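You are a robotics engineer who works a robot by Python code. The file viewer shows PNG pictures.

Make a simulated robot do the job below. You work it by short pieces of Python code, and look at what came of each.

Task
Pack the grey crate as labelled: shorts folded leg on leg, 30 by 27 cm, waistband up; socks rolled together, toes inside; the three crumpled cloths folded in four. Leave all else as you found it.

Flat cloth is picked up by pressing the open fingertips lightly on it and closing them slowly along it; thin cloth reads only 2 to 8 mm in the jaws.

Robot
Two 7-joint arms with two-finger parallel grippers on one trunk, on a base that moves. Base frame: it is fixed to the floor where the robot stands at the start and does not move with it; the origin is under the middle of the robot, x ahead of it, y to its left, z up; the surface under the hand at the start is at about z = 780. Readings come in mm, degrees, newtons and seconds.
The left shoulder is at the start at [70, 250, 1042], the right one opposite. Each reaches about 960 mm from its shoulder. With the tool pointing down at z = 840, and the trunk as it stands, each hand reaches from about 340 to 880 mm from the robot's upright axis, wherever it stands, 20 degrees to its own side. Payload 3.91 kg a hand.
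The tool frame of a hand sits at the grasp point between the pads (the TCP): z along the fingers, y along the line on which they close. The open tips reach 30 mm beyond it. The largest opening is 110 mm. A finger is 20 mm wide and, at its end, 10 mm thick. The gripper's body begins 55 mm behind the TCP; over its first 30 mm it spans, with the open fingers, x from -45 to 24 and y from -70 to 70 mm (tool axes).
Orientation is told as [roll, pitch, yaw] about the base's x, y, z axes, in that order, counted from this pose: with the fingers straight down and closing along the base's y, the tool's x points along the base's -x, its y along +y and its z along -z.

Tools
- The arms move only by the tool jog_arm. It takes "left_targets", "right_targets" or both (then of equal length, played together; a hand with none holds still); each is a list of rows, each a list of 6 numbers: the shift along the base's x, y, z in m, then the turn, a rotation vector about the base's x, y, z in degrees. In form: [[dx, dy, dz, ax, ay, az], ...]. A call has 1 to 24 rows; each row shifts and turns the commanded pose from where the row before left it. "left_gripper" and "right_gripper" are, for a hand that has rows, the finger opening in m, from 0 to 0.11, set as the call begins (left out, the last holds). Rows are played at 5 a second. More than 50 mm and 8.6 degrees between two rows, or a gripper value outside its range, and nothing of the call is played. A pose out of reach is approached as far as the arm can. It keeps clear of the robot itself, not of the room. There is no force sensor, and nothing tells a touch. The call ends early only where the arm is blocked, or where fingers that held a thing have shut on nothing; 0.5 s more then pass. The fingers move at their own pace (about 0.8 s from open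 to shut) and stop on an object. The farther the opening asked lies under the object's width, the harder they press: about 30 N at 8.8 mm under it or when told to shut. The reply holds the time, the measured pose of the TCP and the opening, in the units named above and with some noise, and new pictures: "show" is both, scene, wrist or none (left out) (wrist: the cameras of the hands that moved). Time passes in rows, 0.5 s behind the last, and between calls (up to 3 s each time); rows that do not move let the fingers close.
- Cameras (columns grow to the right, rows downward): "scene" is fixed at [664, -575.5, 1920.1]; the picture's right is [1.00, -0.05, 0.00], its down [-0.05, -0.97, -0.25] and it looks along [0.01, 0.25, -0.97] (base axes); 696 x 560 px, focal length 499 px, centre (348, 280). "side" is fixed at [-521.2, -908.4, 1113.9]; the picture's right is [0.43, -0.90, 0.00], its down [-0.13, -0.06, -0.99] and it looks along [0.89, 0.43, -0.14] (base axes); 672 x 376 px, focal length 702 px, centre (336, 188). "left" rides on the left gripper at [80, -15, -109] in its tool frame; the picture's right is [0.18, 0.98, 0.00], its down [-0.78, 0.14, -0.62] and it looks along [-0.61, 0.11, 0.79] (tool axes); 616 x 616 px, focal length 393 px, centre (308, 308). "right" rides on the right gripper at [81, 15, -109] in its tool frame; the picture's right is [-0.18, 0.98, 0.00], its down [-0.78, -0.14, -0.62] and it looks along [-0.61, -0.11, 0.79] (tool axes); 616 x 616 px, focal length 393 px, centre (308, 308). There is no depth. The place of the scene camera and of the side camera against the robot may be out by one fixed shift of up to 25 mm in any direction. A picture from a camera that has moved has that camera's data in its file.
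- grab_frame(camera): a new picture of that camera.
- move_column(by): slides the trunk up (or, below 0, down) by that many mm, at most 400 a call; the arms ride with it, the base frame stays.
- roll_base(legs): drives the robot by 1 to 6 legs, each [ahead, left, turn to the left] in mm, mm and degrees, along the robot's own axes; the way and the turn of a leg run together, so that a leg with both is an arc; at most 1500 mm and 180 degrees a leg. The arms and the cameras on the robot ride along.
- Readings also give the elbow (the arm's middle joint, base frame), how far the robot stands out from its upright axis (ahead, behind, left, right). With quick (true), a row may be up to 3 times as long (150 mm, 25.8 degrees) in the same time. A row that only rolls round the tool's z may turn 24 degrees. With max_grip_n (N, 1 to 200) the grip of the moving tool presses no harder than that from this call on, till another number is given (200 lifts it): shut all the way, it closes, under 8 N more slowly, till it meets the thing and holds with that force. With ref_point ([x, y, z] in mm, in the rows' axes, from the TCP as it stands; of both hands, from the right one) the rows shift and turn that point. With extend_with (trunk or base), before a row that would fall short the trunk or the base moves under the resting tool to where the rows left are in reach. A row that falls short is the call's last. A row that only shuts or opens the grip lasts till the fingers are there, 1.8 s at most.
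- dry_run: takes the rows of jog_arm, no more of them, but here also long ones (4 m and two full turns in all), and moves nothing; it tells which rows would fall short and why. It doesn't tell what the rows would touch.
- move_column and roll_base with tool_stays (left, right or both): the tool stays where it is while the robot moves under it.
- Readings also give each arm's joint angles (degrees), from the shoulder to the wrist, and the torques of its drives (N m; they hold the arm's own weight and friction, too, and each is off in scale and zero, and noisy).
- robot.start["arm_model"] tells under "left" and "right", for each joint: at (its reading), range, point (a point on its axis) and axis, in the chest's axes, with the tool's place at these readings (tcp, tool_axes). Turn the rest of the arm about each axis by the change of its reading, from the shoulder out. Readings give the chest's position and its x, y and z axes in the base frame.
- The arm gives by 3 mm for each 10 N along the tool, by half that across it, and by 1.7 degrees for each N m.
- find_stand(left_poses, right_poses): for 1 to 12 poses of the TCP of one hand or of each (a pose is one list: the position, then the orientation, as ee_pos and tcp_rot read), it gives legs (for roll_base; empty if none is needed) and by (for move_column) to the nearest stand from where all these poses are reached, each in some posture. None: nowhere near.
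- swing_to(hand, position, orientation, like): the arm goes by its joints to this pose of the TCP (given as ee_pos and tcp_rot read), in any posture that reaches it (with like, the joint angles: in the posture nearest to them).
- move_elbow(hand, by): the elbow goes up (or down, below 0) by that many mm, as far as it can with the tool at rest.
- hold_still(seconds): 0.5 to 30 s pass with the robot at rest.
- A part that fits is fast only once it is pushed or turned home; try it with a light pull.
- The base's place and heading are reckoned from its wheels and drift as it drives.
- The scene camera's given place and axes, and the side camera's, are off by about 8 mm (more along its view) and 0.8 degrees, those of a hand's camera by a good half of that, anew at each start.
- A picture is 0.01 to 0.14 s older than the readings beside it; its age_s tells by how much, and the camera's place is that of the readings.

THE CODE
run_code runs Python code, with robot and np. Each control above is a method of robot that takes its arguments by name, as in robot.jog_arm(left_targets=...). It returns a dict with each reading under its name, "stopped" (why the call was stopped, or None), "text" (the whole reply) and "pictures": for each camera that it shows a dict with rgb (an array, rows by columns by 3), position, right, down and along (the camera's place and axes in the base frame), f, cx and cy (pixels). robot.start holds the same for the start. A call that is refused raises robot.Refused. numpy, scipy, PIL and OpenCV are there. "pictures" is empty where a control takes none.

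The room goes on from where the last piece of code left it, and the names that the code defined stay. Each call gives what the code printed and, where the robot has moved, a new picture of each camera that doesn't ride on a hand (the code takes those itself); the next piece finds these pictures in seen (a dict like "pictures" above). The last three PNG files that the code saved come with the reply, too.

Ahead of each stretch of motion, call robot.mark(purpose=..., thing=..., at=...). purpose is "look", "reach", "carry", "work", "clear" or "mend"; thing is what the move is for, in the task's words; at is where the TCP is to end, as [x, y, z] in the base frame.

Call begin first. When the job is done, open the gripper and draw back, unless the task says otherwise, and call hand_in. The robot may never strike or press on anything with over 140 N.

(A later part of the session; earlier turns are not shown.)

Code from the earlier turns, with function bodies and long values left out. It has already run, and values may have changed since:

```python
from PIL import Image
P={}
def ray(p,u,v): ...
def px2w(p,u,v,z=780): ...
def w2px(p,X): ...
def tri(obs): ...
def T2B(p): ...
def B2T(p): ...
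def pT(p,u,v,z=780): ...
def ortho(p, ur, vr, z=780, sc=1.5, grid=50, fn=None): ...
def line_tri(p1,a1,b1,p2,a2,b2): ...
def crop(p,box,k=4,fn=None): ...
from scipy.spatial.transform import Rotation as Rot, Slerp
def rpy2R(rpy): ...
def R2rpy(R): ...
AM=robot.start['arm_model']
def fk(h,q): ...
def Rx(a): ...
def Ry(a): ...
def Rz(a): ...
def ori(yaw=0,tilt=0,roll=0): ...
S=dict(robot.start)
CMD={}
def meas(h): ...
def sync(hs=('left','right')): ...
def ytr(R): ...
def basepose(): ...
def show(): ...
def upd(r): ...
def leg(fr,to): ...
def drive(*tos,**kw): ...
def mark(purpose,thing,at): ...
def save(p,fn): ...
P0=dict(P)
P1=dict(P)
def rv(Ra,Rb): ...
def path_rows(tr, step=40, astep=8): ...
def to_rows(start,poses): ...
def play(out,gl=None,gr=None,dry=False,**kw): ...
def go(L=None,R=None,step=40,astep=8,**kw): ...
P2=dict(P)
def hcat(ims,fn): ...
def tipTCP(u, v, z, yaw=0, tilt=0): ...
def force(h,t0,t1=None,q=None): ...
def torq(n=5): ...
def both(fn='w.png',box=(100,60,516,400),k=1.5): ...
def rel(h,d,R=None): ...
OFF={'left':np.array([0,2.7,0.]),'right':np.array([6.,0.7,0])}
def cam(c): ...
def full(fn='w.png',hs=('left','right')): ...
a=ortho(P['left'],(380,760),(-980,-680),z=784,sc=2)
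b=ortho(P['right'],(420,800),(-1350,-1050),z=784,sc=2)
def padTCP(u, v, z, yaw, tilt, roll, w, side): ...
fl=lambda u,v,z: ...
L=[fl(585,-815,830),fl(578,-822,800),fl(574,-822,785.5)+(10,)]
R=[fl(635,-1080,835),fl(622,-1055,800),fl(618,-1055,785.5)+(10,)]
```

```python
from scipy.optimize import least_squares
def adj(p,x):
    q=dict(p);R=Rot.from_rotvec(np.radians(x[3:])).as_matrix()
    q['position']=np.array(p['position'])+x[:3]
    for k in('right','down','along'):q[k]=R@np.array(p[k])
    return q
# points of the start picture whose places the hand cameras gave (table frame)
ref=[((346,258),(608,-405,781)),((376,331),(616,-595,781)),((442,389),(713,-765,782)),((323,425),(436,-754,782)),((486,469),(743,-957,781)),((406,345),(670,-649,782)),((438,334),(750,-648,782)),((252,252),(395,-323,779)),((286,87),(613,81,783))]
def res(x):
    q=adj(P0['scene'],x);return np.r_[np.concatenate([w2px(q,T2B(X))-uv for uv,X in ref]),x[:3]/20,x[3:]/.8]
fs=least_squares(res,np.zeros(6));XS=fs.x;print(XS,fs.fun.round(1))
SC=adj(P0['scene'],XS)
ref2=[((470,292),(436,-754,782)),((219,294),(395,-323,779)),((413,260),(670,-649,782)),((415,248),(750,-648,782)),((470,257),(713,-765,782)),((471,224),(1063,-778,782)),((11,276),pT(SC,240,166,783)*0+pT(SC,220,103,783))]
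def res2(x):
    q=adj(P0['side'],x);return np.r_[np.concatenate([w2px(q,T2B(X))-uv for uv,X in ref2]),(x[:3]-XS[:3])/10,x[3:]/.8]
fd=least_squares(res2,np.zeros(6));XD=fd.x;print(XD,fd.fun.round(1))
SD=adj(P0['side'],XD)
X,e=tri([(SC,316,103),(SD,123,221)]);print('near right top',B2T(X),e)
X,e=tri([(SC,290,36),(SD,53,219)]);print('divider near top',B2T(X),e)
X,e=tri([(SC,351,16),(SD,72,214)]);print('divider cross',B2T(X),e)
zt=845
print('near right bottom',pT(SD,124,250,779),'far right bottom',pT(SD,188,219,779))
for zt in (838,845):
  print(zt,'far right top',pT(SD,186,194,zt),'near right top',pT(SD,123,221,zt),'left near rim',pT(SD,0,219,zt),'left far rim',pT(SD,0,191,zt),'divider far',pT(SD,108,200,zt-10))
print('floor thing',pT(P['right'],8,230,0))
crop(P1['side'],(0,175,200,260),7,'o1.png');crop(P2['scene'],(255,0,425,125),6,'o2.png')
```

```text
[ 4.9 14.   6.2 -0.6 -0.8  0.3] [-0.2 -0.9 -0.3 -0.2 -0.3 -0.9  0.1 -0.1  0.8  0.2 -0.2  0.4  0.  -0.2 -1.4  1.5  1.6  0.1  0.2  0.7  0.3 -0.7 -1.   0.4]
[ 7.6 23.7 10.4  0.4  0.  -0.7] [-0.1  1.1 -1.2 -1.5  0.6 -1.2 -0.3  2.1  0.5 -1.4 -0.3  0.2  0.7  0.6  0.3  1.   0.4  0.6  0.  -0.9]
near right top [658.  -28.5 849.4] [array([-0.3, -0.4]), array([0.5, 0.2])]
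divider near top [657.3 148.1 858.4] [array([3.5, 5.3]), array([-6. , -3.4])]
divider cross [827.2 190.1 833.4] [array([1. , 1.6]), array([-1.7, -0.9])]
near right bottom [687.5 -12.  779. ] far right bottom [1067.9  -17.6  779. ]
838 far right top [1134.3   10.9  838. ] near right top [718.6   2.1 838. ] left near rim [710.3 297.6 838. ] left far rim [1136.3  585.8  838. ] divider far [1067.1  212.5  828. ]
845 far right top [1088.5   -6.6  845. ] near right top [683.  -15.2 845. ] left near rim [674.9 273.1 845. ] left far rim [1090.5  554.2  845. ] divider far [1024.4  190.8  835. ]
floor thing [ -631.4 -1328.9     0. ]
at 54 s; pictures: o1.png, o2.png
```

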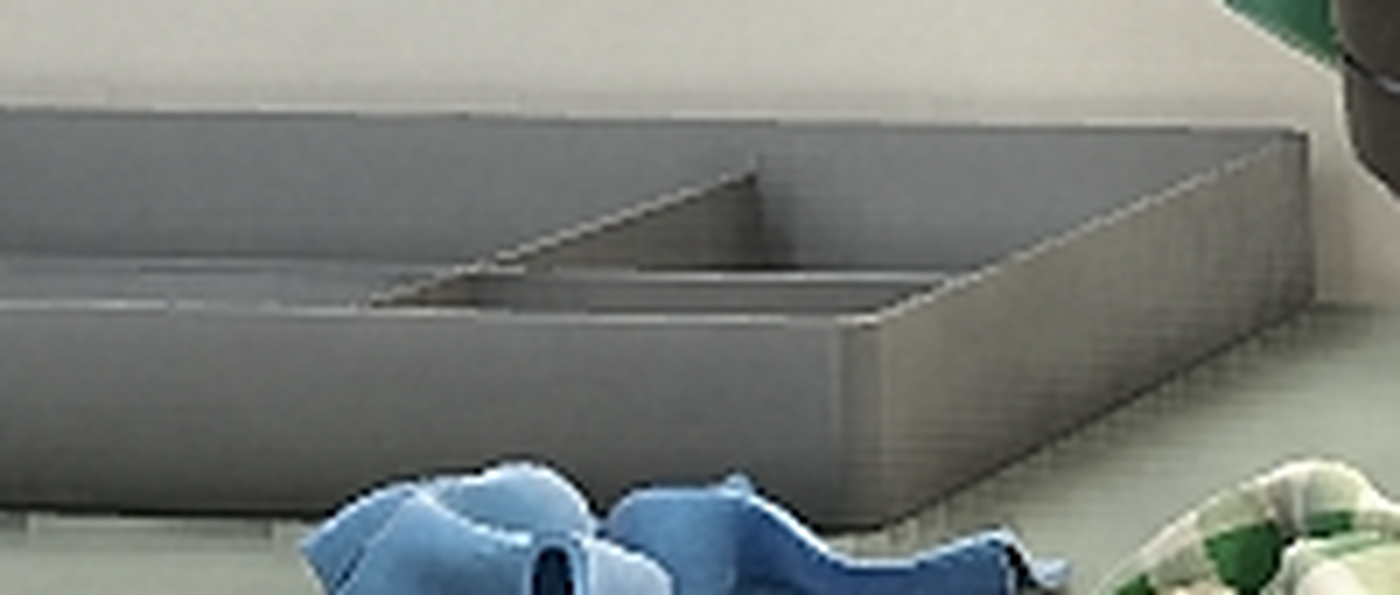

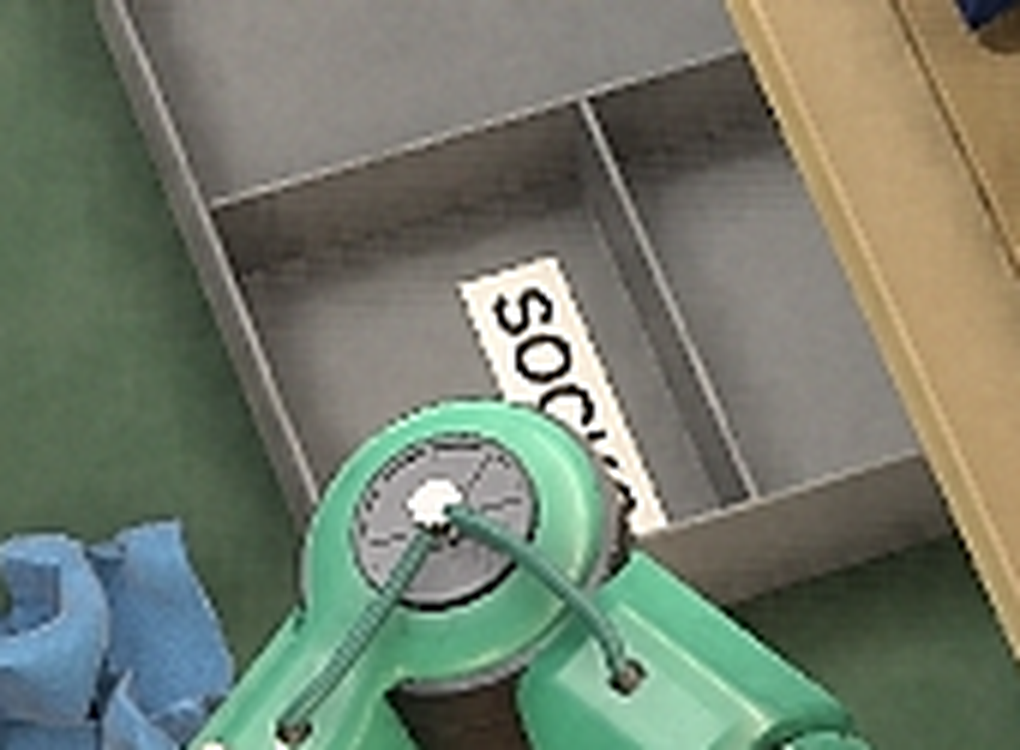

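```python
def cam(c):
    p=dict(robot.grab_frame(camera=c)['pictures'][c])
    if c in OFF: p['position']=np.array(p['position'])+rpy2R(S[c+'_tcp_rot'])@OFF[c]
    if c=='scene': p=adj(p,XS)
    if c=='side': p=adj(p,XD)
    P[c]=p;return p
def via_base(pose,bfrom,bto):
    # pose wanted when the base is at bto -> the same robot-relative pose with the base at bfrom
    p,R=pose[0],pose[1];Q=Rz(bfrom[2]-bto[2])
    return Q@(np.array(p,float)-[bto[0],bto[1],0])+[bfrom[0],bfrom[1],0],Q@R
B=(80,-600,-35)
Lt=([718,-1012,900],ori(-180,0));Rt=([484,-1012,900],ori(-180,0))
b=basepose();Lw=via_base(Lt,b,B);Rw=via_base(Rt,b,B);print(Lw[0],Rw[0])
L=[rel('left',[0,0,45]),(Lw[0]*.4+CMD['left'][0]*.6+[0,0,55],ori(-115,0)),Lw];R=[rel('right',[0,5,45]),(Rw[0]*.4+CMD['right'][0]*.6+[0,0,55],ori(-115,0)),Rw]
go(L,R,dry=True)
mark('reach','shorts',Lt[0])
go(L,R,gl=60,gr=60,step=45);show()
r=drive(B);show();full()
ortho(cam('scene'),(380,800),(-1200,-700),sc=1.3,fn='o1.png')
```

```text
[ 776.6 -689.1  900. ] [ 564.2 -787.2  900. ]
dry 14 every row is in reach
t 57.9 base [  24.6 -582.7  -10.2] chest z 1041.1 stopped None
left [ 777.4 -690.   898.5] [-155.     0.2    0.2] w 59.8 err [ 0.8 -0.9 -1.5] elb [ 533. -406. 1079.] q [96, 4, -93, 47, 96, -91, -102]
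right [ 564.3 -786.5  899.9] [-155.2   -0.    -0.4] w 59.8 err [ 0.1  0.8 -0.1] elb [  361. -1090.  1021.] q [86, 32, -77, 103, -91, 101, 35]
t 59.9 base [  84.4 -601.9  -35.1] chest z 1041.6 stopped None
left [  717.4 -1013.4   898.4] [-179.8    0.3    0.1] w 59.8 err [0. 0. 0.] elb [ 615. -652. 1082.] q [96, 4, -94, 47, 97, -91, -102]
right [  483.5 -1010.5   899.6] [179.9   0.2  -0.1] w 59.8 err [0. 0. 0.] elb [  173. -1201.  1022.] q [86, 32, -77, 102, -91, 101, 36]
at 60 s; pictures: scene, side, w.png, o1.png
```

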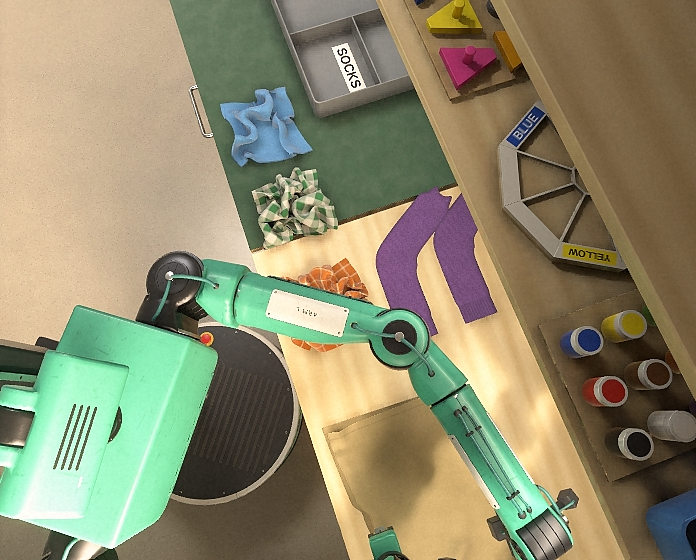

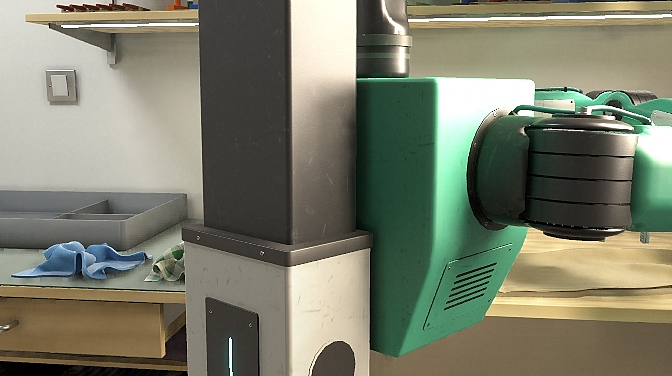

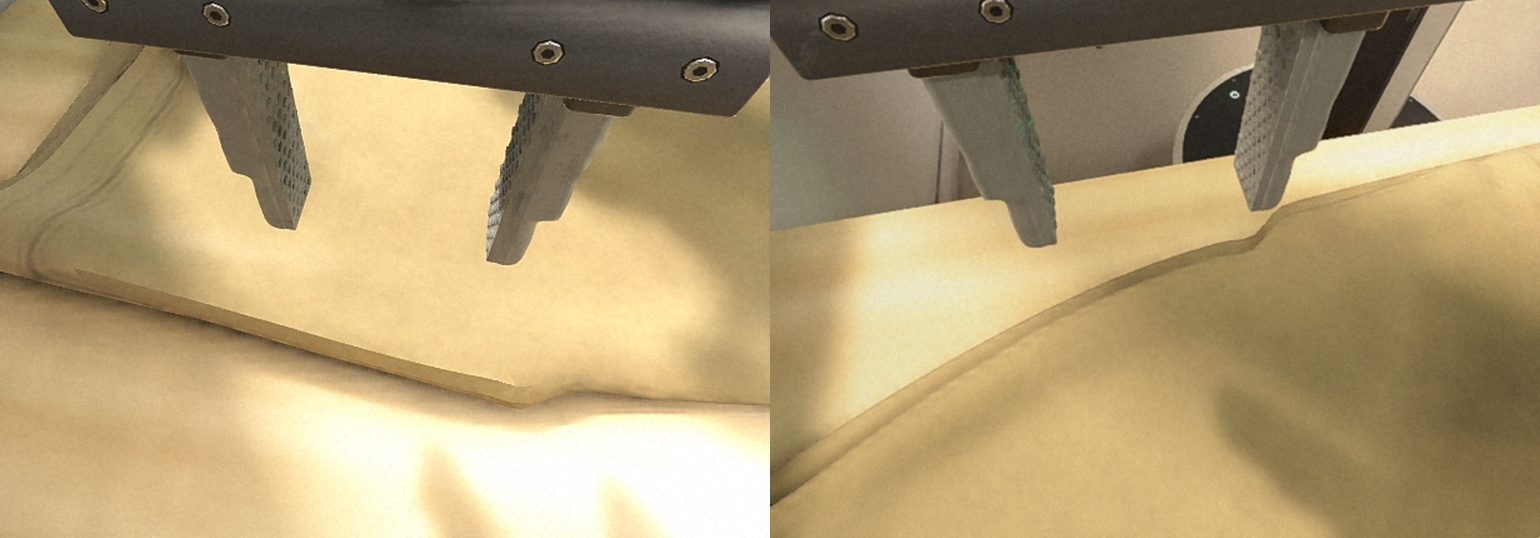

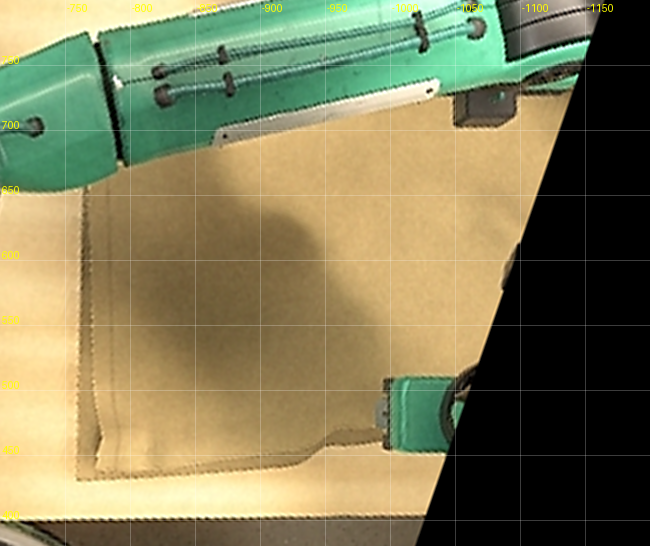

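```python
a=ortho(P['left'],(520,820),(-1280,-860),z=786,sc=1.8);b=ortho(P['right'],(340,640),(-1200,-800),z=783,sc=1.8);hcat([a,b],'o1.png')
```

```text
at 60 s; pictures: o1.png
```

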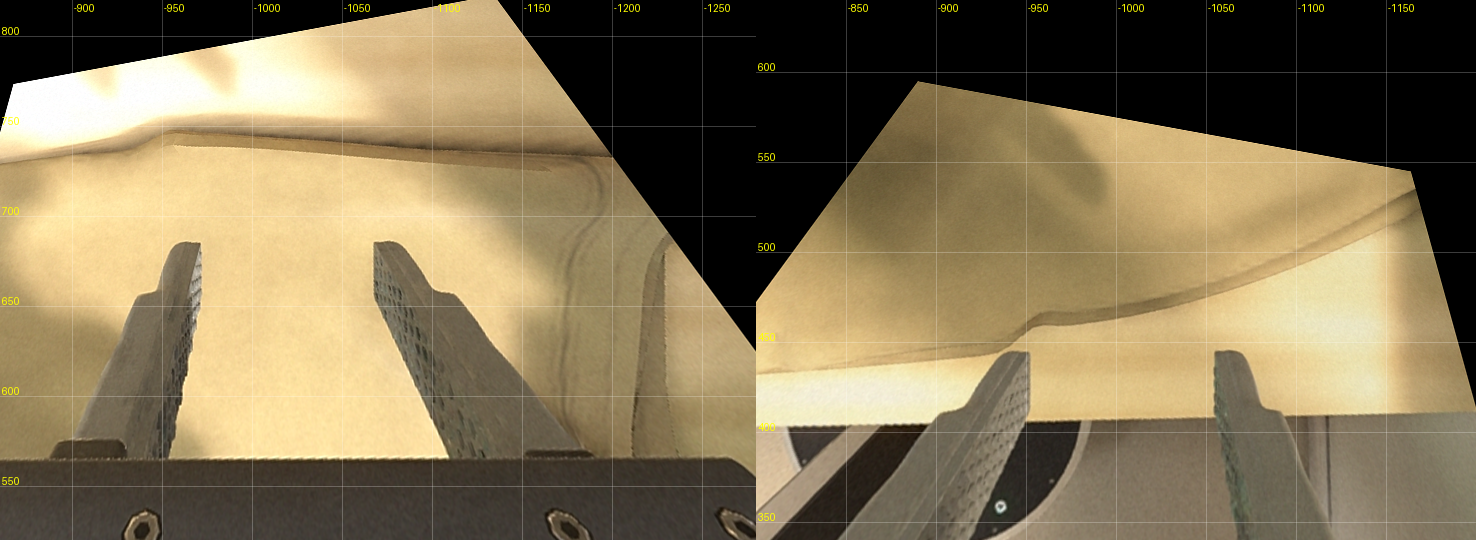

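```python
mark('reach','shorts',[722,-1013,809])
go([tipTCP(722,-1013,800,-180,0),tipTCP(722,-1013,779,-180,0)+(11,)],[tipTCP(487,-1013,800,-180,0),tipTCP(487,-1013,779,-180,0)+(11,)]);show()
full()
```

```text
t 61.2 base [  84.4 -601.9  -35.1] chest z 1040.1 stopped None
left [  721.5 -1012.    813.1] [-179.8   -0.2    0.3] w 59.5 err [-0.5  1.   4.1] elb [ 616. -654. 1039.] q [90, 4, -98, 46, 95, -84, -103]
right [  486.7 -1012.4   812.1] [180.   -0.3   0. ] w 59.8 err [-0.3  0.6  3.1] elb [  166. -1199.   977.] q [79, 32, -81, 102, -99, 94, 34]
at 61 s; pictures: scene, side, w.png
```

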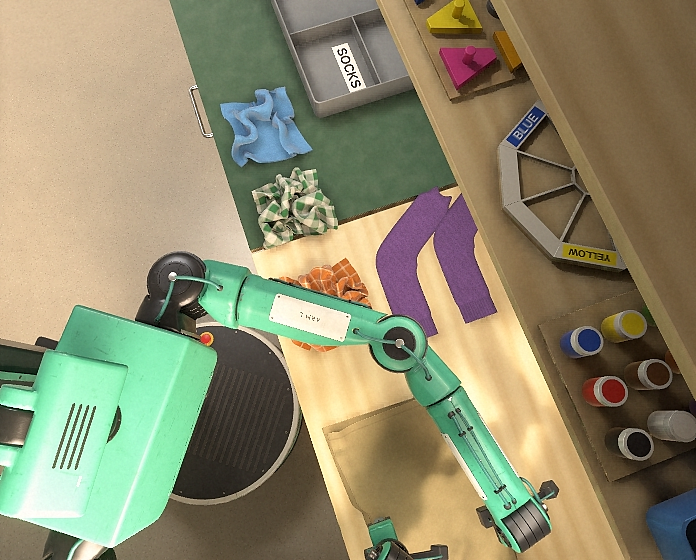

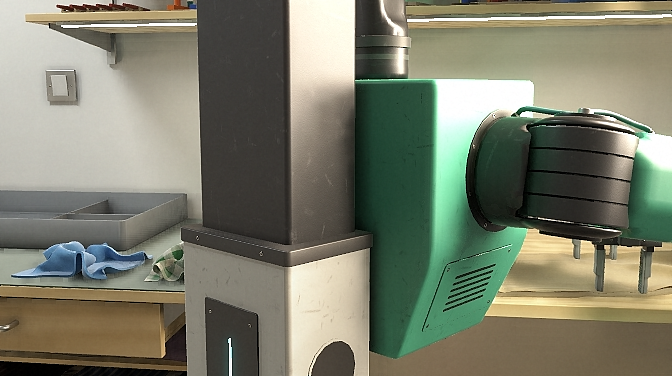

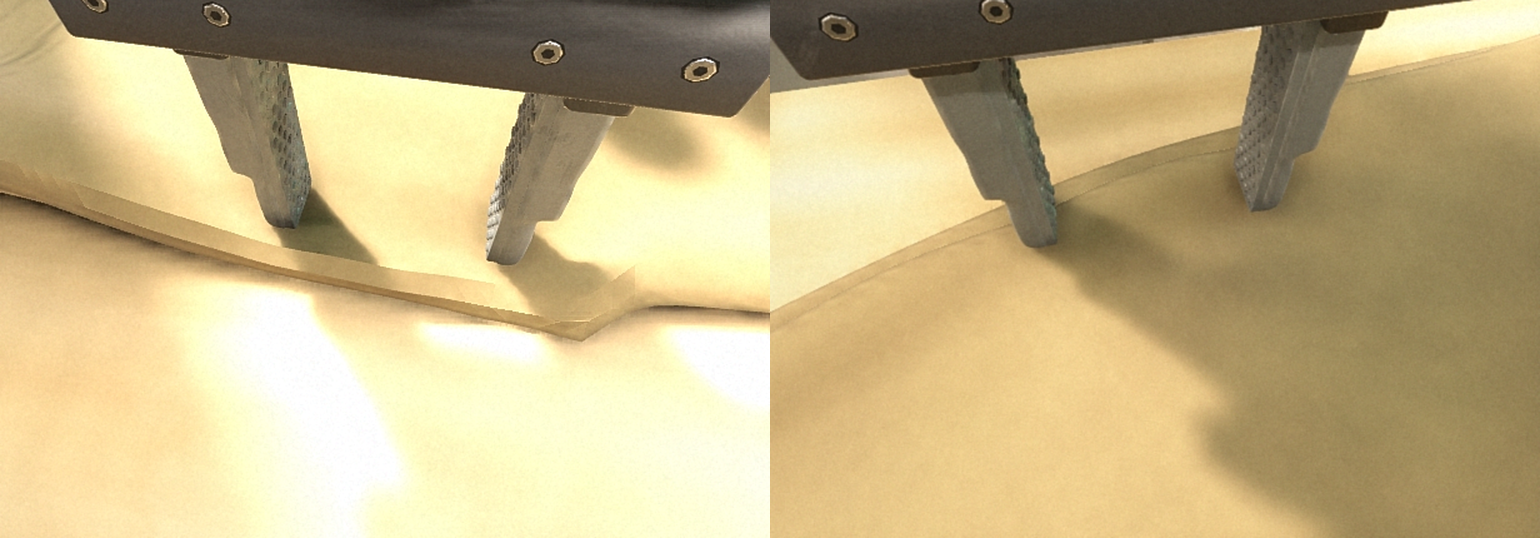

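```python
go([rel('left',[0,0,2])],[rel('right',[0,0,1])],gl=44,gr=44)
go([rel('left',[0,0,0])],[rel('right',[0,0,0])],gl=26,gr=26);show()
full()
ortho(cam('scene'),(380,800),(-1200,-700),sc=1.3,fn='o1.png')
```

```text
t 63.0 base [  84.4 -601.9  -35.1] chest z 1039.9 stopped None
left [  721.6 -1011.9   812.8] [-179.8   -0.3    0.1] w 25.3 err [-0.4  1.1  1.8] elb [ 616. -654. 1039.] q [90, 4, -98, 46, 95, -84, -103]
right [  486.9 -1011.9   812.3] [179.9  -0.3   0. ] w 25.9 err [-0.1  1.1  2.3] elb [  166. -1199.   977.] q [79, 32, -81, 102, -99, 94, 34]
at 63 s; pictures: scene, side, w.png, o1.png
```

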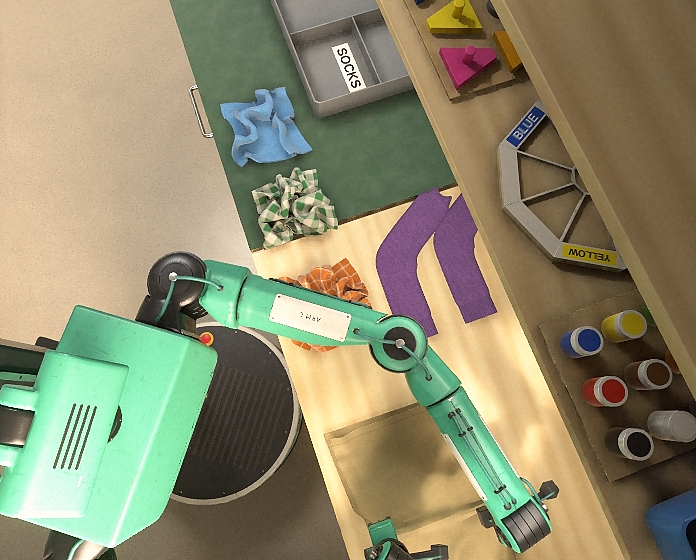

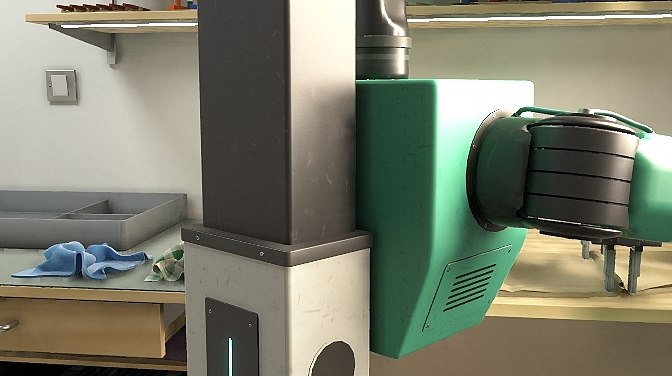

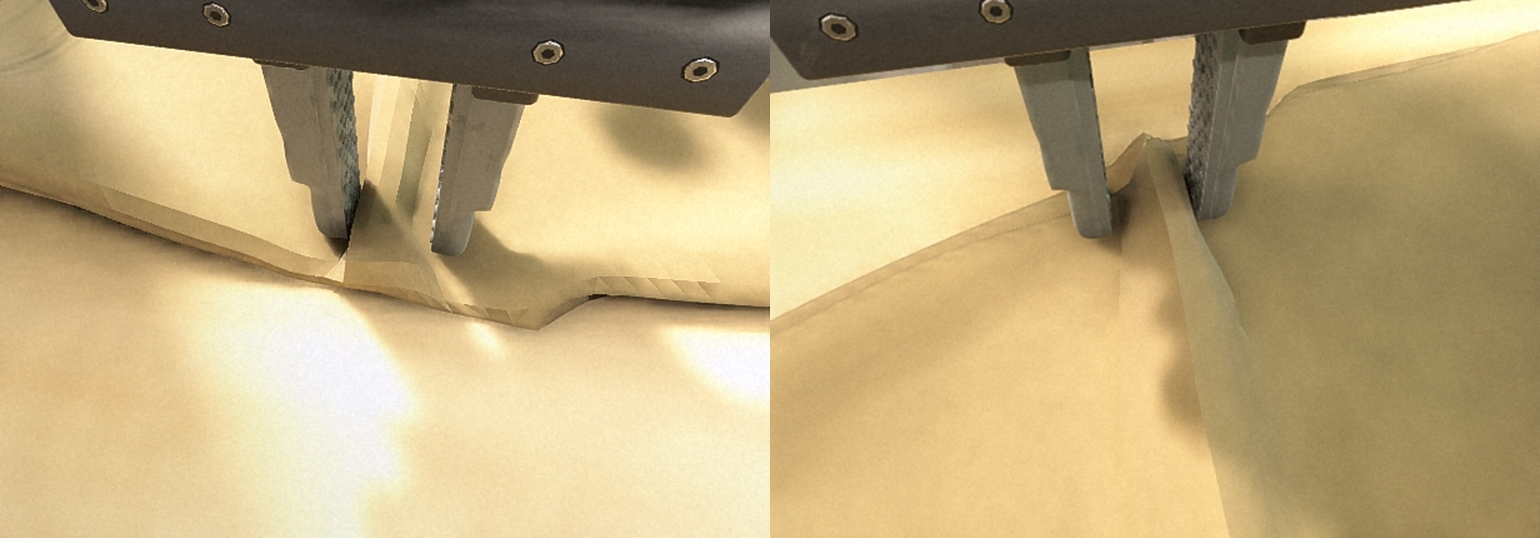

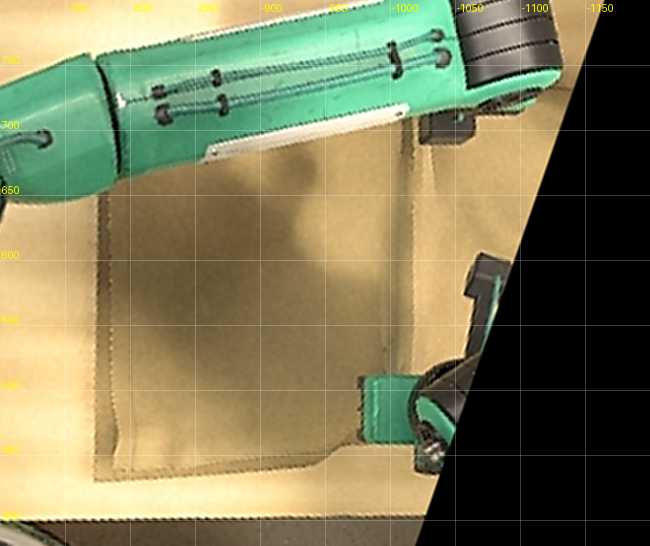

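```python
go([rel('left',[0,0,0])],[rel('right',[0,0,0])],gl=12,gr=12)
go([rel('left',[0,0,1])],[rel('right',[0,0,1])],gl=0,gr=0);show()
def column(by,**kw):
    r=upd(robot.move_column(by=by,**kw));sync();return r
mark('carry','shorts',[722,-1012,960])
column(150);show();full()
```

```text
t 64.5 base [  84.4 -601.9  -35.1] chest z 1039.9 stopped None
left [  721.7 -1012.5   815.5] [-179.8   -0.     0. ] w 8.5 err [-0.3  0.5  3.5] elb [ 614. -655. 1039.] q [90, 4, -97, 46, 95, -85, -103]
right [  487.2 -1012.3   812.9] [179.8  -0.    0.3] w 8.2 err [0.2 0.7 1.9] elb [  167. -1198.   978.] q [79, 32, -81, 102, -99, 95, 34]
t 66.9 base [  84.4 -601.9  -35.1] chest z 1191.3 stopped None
left [  722.3 -1013.    960.3] [-179.8    0.2   -0.1] w 7.8 err [0. 0. 0.] elb [ 615. -655. 1187.] q [90, 4, -97, 46, 94, -85, -103]
right [  487.6 -1012.4   959.9] [179.9   0.2   0.2] w 8.2 err [0. 0. 0.] elb [  167. -1198.  1128.] q [79, 32, -82, 102, -99, 94, 34]
at 67 s; pictures: scene, side, w.png
```

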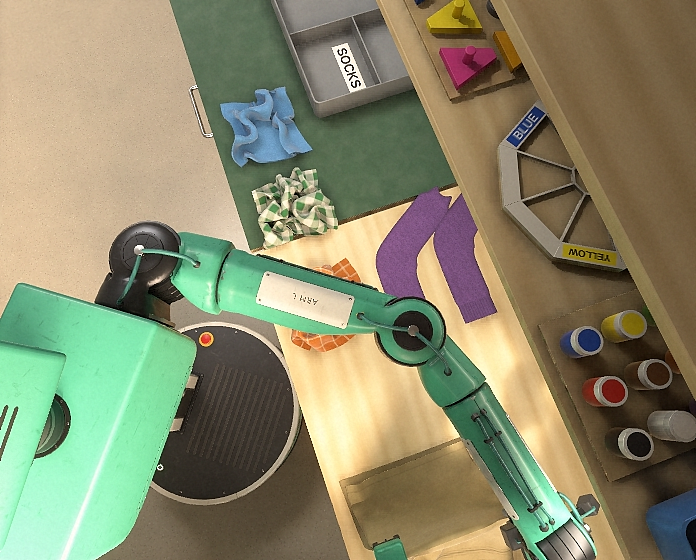

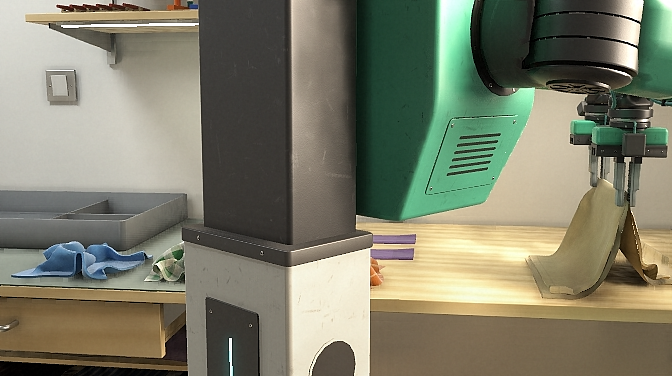

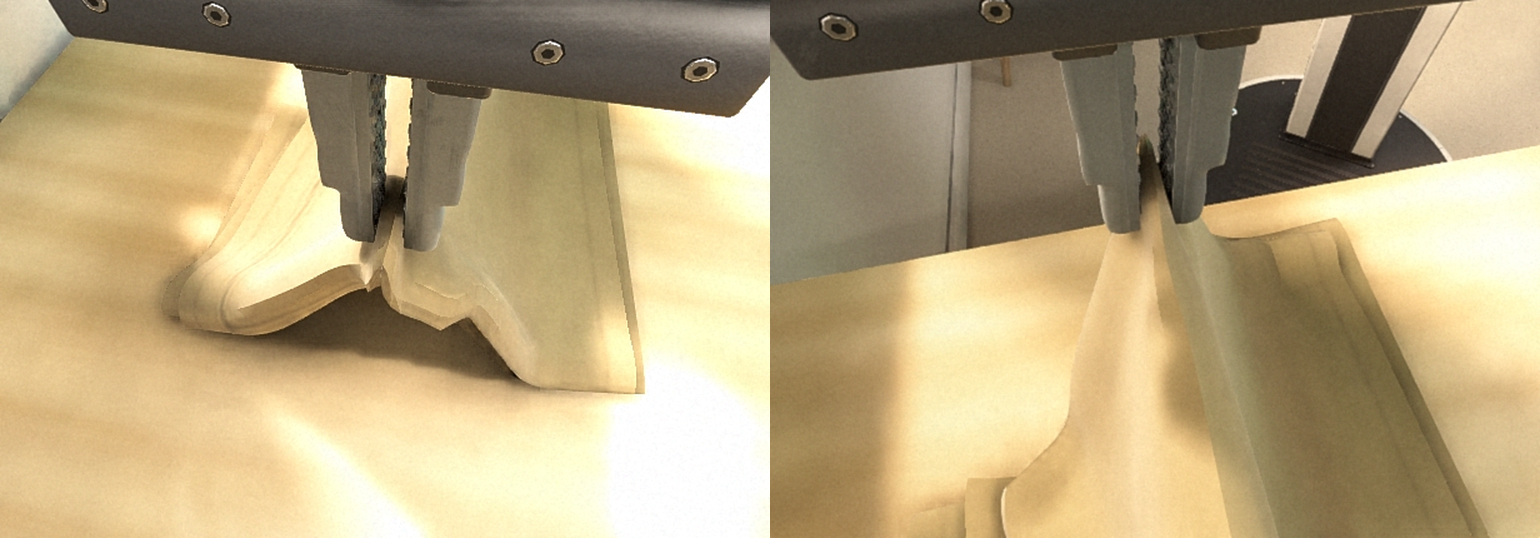

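```python
print('shelf top edge',line_tri(SC,(382,0),(634,559),SD,(26,14),(671,2)))
print('shelf low edge',line_tri(SC,(377,0),(628,559),SD,(26,21),(671,9)))
d=B2T(ray(SD,26,21));o=B2T(SD['position']);print('shelf left end',o+d*(745-o[0])/d[0])
def chestT(b=None,cz=None):
    b=basepose() if b is None else b;cz=S['chest position'][2] if cz is None else cz
    Q=Rz(b[2]);return np.array([b[0],b[1],cz])+Q@[4,0,0],Q
def ik_track(h,poses,b=None,cz=None,q=None):
    c,Q=chestT(b,cz);q=np.array(S[h+'_joint angles'] if q is None else q,float);out=[]
    for p,R in [x[:2] for x in poses]:
        pc=Q.T@(np.array(p)-c);Rc=Q.T@R
        for it in range(30):
            t,Rt,pts,ax=fk(h,q);e=np.r_[(pc-t)/1000,rv(Rt,Rc)*.3]
            if np.linalg.norm(e)<2e-4:break
            J=np.vstack([(np.cross(ax,t-pts)/1000).T,ax.T*.3]);dq=J.T@np.linalg.solve(J@J.T+1e-5*np.eye(6),e)
            q+=np.degrees(dq)*min(1,.15/max(abs(dq).max(),1e-9))
        t,Rt,pts,ax=fk(h,q);out.append((q.copy(),pts@Q.T+c,np.linalg.norm(pc-t)))
    return out
def shelf_d(p):  # distance to the shelf board
    du=max(742-p[0],0);dz=max(1262-p[2],0);return np.hypot(du,dz)
def check(L=None,R=None,step=40,b=None,cz=None,**kw):
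    tr={h:w for h,w in(('left',L),('right',R)) if w is not None};out=path_rows(tr,step)
    for h in out:
        res=ik_track(h,out[h],b,cz);rg=np.array(AM[h]['range'])
        el=np.array([r[1][3] for r in res]);wr=np.array([r[1][5] for r in res]);qs=np.array([r[0] for r in res])
        cm=np.array([p+R_@[80,0,-109] for p,R_ in out[h]])
        print(h,'n',len(res),'ikerr',round(max(r[2] for r in res)),'shelf: elb',round(min(map(shelf_d,el))),'wr',round(min(map(shelf_d,wr))),'cam',round(min(map(shelf_d,cm))),'| elb vmin',round(el[:,1].min()),'zmin',round(el[:,2].min()),'cam zmin',round(cm[:,2].min()),'end',el[-1].round(),'| lim',np.minimum(qs-rg[:,0],rg[:,1]-qs).min(0).round(),'q',qs[-1].round())
    return play(out,dry=True) if b is None else None
L=[([690,-1005,1020],ori(-178,0)),([640,-990,1085],ori(-172,0))];R=[([458,-1012,1020],ori(-178,0)),([408,-1020,1085],ori(-172,0))]
check(L,R)
```

```text
shelf top edge (array([ 739., -300., 1295.]), array([ 0., -1., -0.]))
shelf low edge (array([ 738., -300., 1280.]), array([ 0., -1., -0.]))
shelf left end [ 745.   221.9 1283.8]
left n 5 ikerr 0 shelf: elb 106 wr 73 cam 72 | elb vmin -648 zmin 1202 cam zmin 1099 end [ 636. -620. 1257.] | lim [71. 29. 51. 50. 65. 23. 74.] q [ 99.  10. -93.  68.  99. -92. -80.]
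right n 5 ikerr 0 shelf: elb 593 wr 281 cam 244 | elb vmin -1229 zmin 1141 cam zmin 1099 end [  116. -1229.  1185.] | lim [ 82.  56.  67.  30.  68.  11. 137.] q [ 88.  41. -74. 114. -86. 104.  31.]
dry 5 every row is in reach
at 67 s; pictures: scene, side
```

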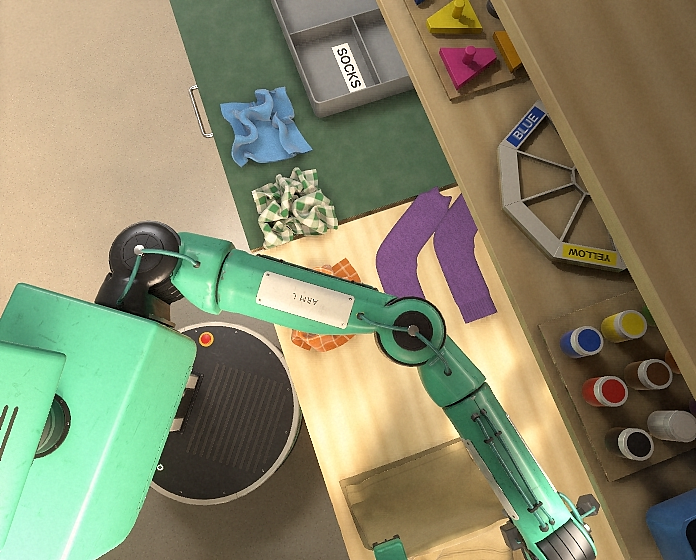

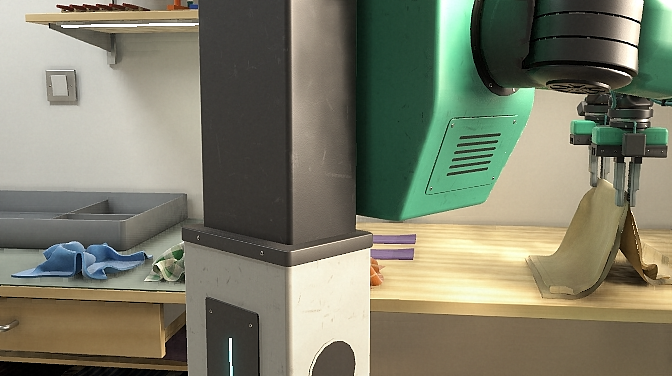

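```python
mark('carry','shorts',[520,-770,1150])
r=drive((-35,-570,-35));show()
def pair(c,ang,half=117.3,roll=0,yawoff=-90):
    # two hands on a line through c; ang=0: side by side along v (left hand at +v)
    d=Rz(ang)@np.array([0,1.,0]);R=ori(ang+yawoff,0,roll)
    return (np.array(c)+d*half,R),(np.array(c)-d*half,R)
b=basepose();c0=(CMD['left'][0]+CMD['right'][0])/2;print(c0,np.linalg.norm(CMD['left'][0]-CMD['right'][0]))
cf=np.r_[b[:2],0]+Rz(b[2])@[560,0,0]+[0,0,1160]
W=[pair(c0+[0,0,70],-90),pair(c0*.8+cf*.2+[0,0,100],-84,roll=5),pair(c0*.4+cf*.6+[0,0,65],-60,roll=22),pair(cf,b[2],roll=40)]
L=[w[0] for w in W];R=[w[1] for w in W];print(ori(-90,0,40)[:,2],cf)
check(L,R)
```

```text
t 69.2 base [ -36.4 -569.7  -34.6] chest z 1191.3 stopped None
left [ 604.7 -982.1  960.9] [-179.8   -0.     0. ] w 7.8 err [0. 0. 0.] elb [ 497. -623. 1187.] q [90, 4, -97, 46, 94, -85, -103]
right [ 369.8 -982.7  960.7] [179.9   0.1   0.2] w 8.2 err [0. 0. 0.] elb [   49. -1169.  1129.] q [79, 32, -82, 102, -99, 94, 34]
[ 487.3 -982.4  960.8] 234.89233703975955
[ 0.6  0.  -0.8] [ 424.6 -887.7 1160. ]
left n 12 ikerr 0 shelf: elb 190 wr 143 cam 89 | elb vmin -629 zmin 1203 cam zmin 1105 end [ 546. -385. 1308.] | lim [59. 26. 51. 22. 66. 25. 68.] q [111.  38. -94. 122.  69. -85.  -4.]
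right n 12 ikerr 0 shelf: elb 680 wr 374 cam 310 | elb vmin -1188 zmin 1144 cam zmin 1105 end [   16. -1188.  1242.] | lim [ 72.  54.  67.  22.  48.   7. 138.] q [  98.   38.  -80.  122. -116.   95.   -9.]
dry 12 every row is in reach
at 70 s; pictures: scene, side
```

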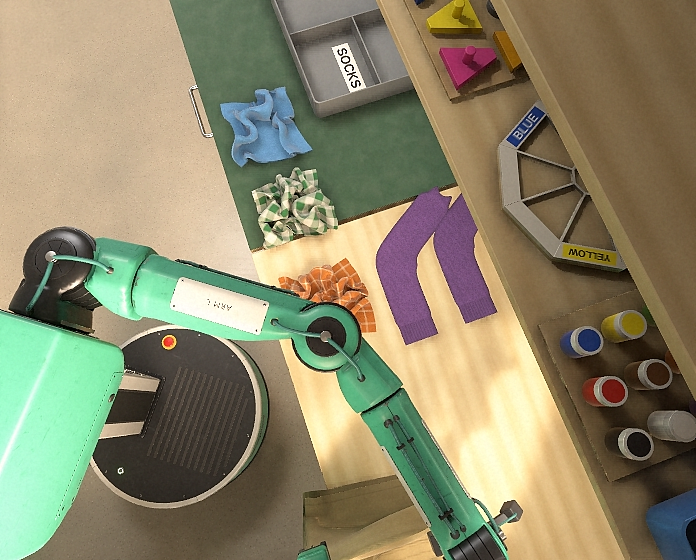

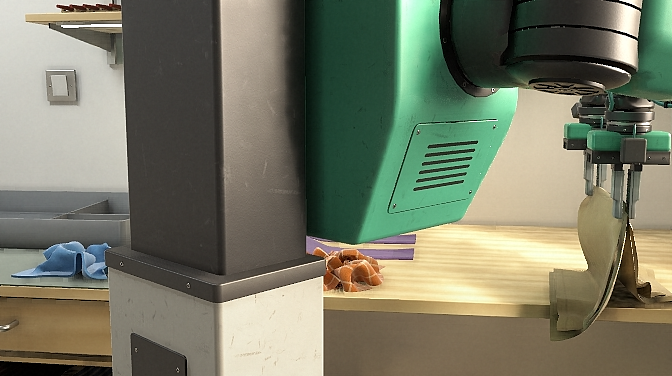

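```python
go(L,R,step=30,astep=6);show();full()
```

```text
t 73.5 base [ -36.3 -569.7  -34.6] chest z 1191.6 stopped None
left [ 491.  -789.9 1160.3] [-124.4    0.1   40.2] w 7.0 err [-0.2  1.3  0.3] elb [ 548. -384. 1304.] q [110, 38, -93, 123, 68, -86, -4]
right [ 358.9 -983.1 1159.6] [-124.4   -0.2   40. ] w 7.7 err [ 0.9  1.2 -0.4] elb [    3. -1183.  1279.] q [105, 38, -88, 123, -113, 89, -6]
at 74 s; pictures: scene, side, w.png
```

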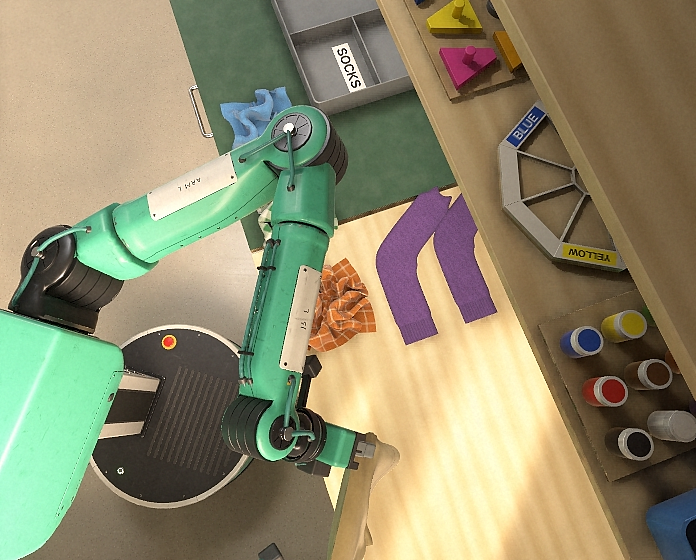

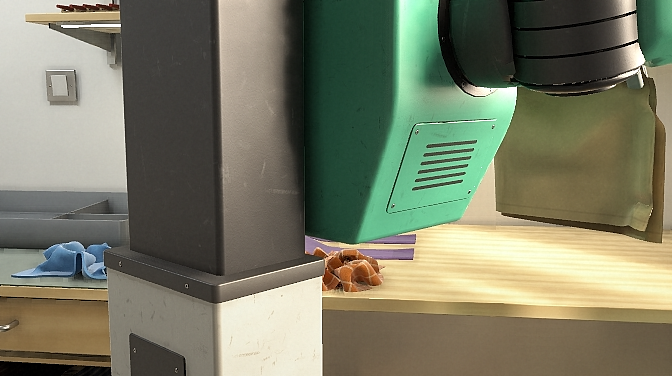

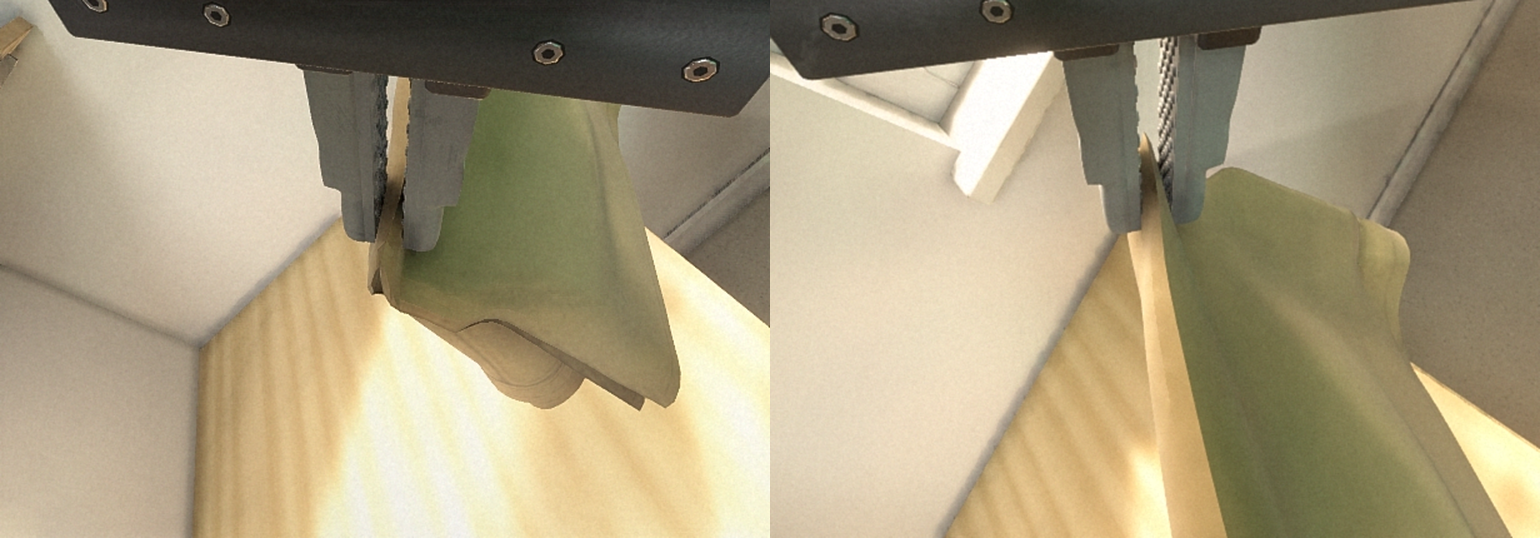

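```python
mark('carry','shorts',[610,500,1160])
r=drive((-10,-250,0),(50,380,0));show();full()
```

```text
t 79.6 base [ 56.2 386.3  -0.4] chest z 1191.6 stopped None
left [ 614.4  495.5 1160.6] [-90.3  -0.1  40. ] w 6.9 err [0. 0. 0.] elb [ 433.  863. 1304.] q [110, 38, -93, 123, 68, -86, -4]
right [ 613.4  261.2 1160. ] [-90.3  -0.1  39.9] w 7.5 err [0. 0. 0.] elb [ 432. -103. 1280.] q [106, 38, -88, 123, -113, 89, -6]
at 80 s; pictures: scene, side, w.png
```

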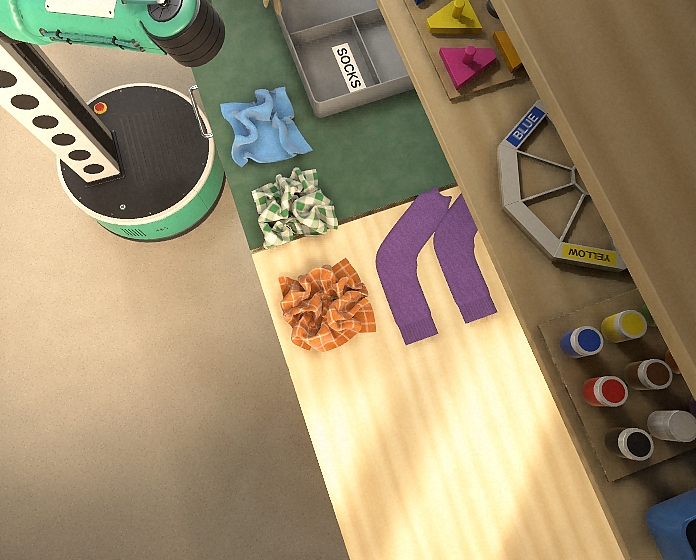

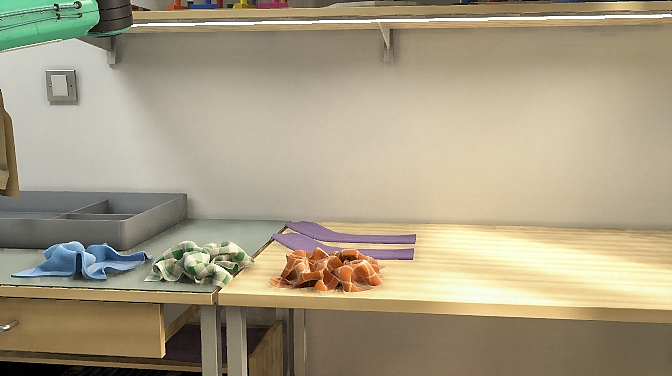

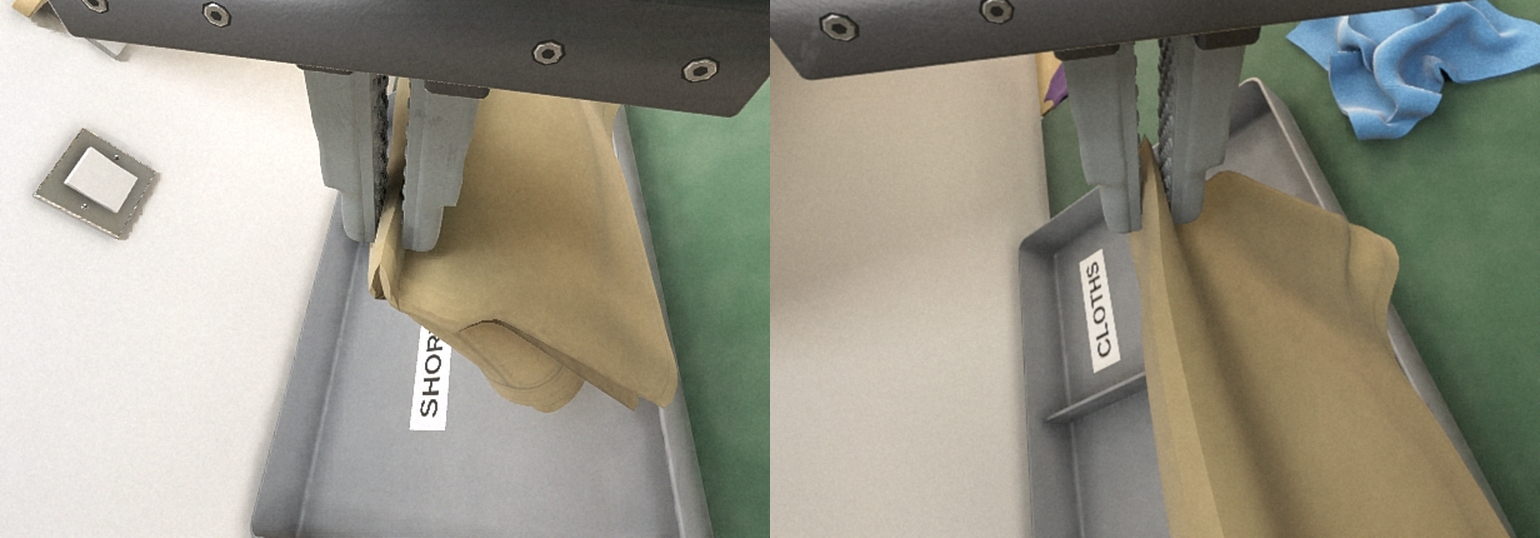

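```python
PC=dict(P)
a=ortho(P['left'],(550,1120),(0,650),z=846,sc=1.1);b=ortho(P['right'],(550,1120),(-150,500),z=846,sc=1.1);hcat([a,b],'o1.png')
def fp(h,x,y): # pixel of the rotated, enlarged 'full' picture -> raw pixel
    if h=='right':x-=770
    return 616-x/1.25,430-y/1.25
for n,h,x,y,z in (('far left rim','left',252,525,846),('far floor','left',300,500,783),('far rim','left',300,310,846),('near rim','left',700,500,846),('near floor','left',672,500,783),('far right rim','right',1020,245,846),('divider far','right',1047,419,833),('near right rim','right',1258,80,846)):
    print(n,pT(P[h],*fp(h,x,y),z))
print('near right rim by scene',pT(SC,316,103,846))
```

```text
far left rim [1037.4  591.2  846. ]
far floor [1046.1  561.5  783. ]
far rim [1060.3  365.5  846. ]
near rim [626.9 527.9 846. ]
near floor [659.4 521.6 783. ]
far right rim [1068.6  -15.6  846. ]
divider far [1042.   219.5  833. ]
near right rim [656.4 -22.7 846. ]
near right rim by scene [658.8 -27.6 846. ]
at 80 s; pictures: o1.png
```

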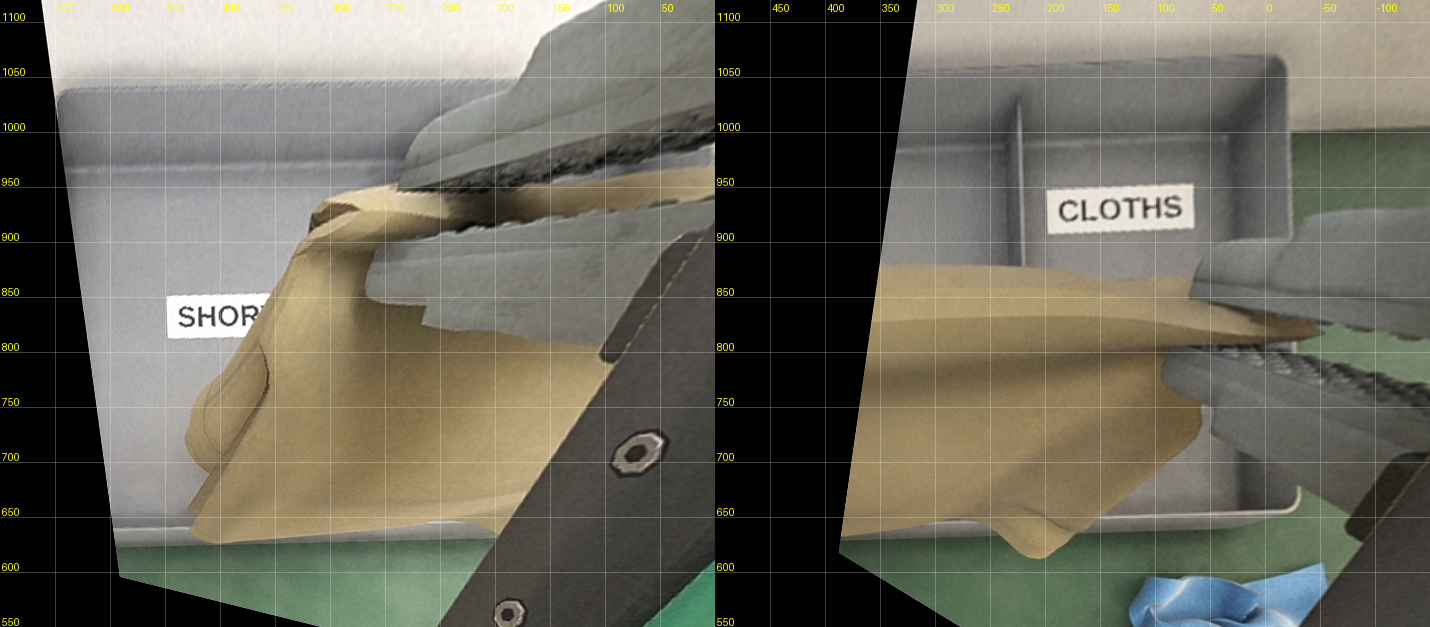

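```python
def tp(u,z,roll,v=417,ang=1.5):
    R=ori(ang-90,0,roll);return pair(np.array([u,v,z])-R[:,2]*30,ang,roll=roll)
W1=[tp(800,1135,52,405),tp(940,1110,62),tp(1005,1065,65),tp(1012,1045,65)]
W2=[tp(985,1020,62),tp(950,992,58),tp(865,908,42),tp(795,845,25),tp(742,803,12)]
W=W1+W2
check([w[0] for w in W],[w[1] for w in W])
mark('carry','shorts',W2[-1][0][0])
go([w[0] for w in W1],[w[1] for w in W1],step=32);show();full()
```

```text
left n 23 ikerr 0 shelf: elb 239 wr 45 cam 58 | elb vmin 745 zmin 1138 cam zmin 939 end [ 483.  814. 1138.] | lim [ 61.  42.  43.  25.  90.  32. 144.] q [  82.   30. -104.   84.   74.  -65.  -28.]
right n 23 ikerr 0 shelf: elb 236 wr 41 cam 56 | elb vmin -95 zmin 1110 cam zmin 939 end [ 494.    4. 1110.] | lim [ 66.  34.  49.  25.  18.  29. 142.] q [  78.   22.  -98.   78. -110.   70.  -30.]
dry 23 every row is in reach
t 84.0 base [ 56.3 386.3  -0.4] chest z 1190.8 stopped None
left [ 982.3  534.9 1056.6] [-88.7  -0.   65. ] w 6.6 err [ 0.6  1.3 -1.1] elb [ 508.  749. 1193.] q [91, 20, -100, 60, 34, -42, -16]
right [ 988.9  300.6 1056.8] [-88.4   0.2  64.9] w 7.4 err [ 1.1  1.6 -0.9] elb [ 516.   73. 1175.] q [88, 11, -94, 52, -147, 42, -22]
at 84 s; pictures: scene, side, w.png
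```

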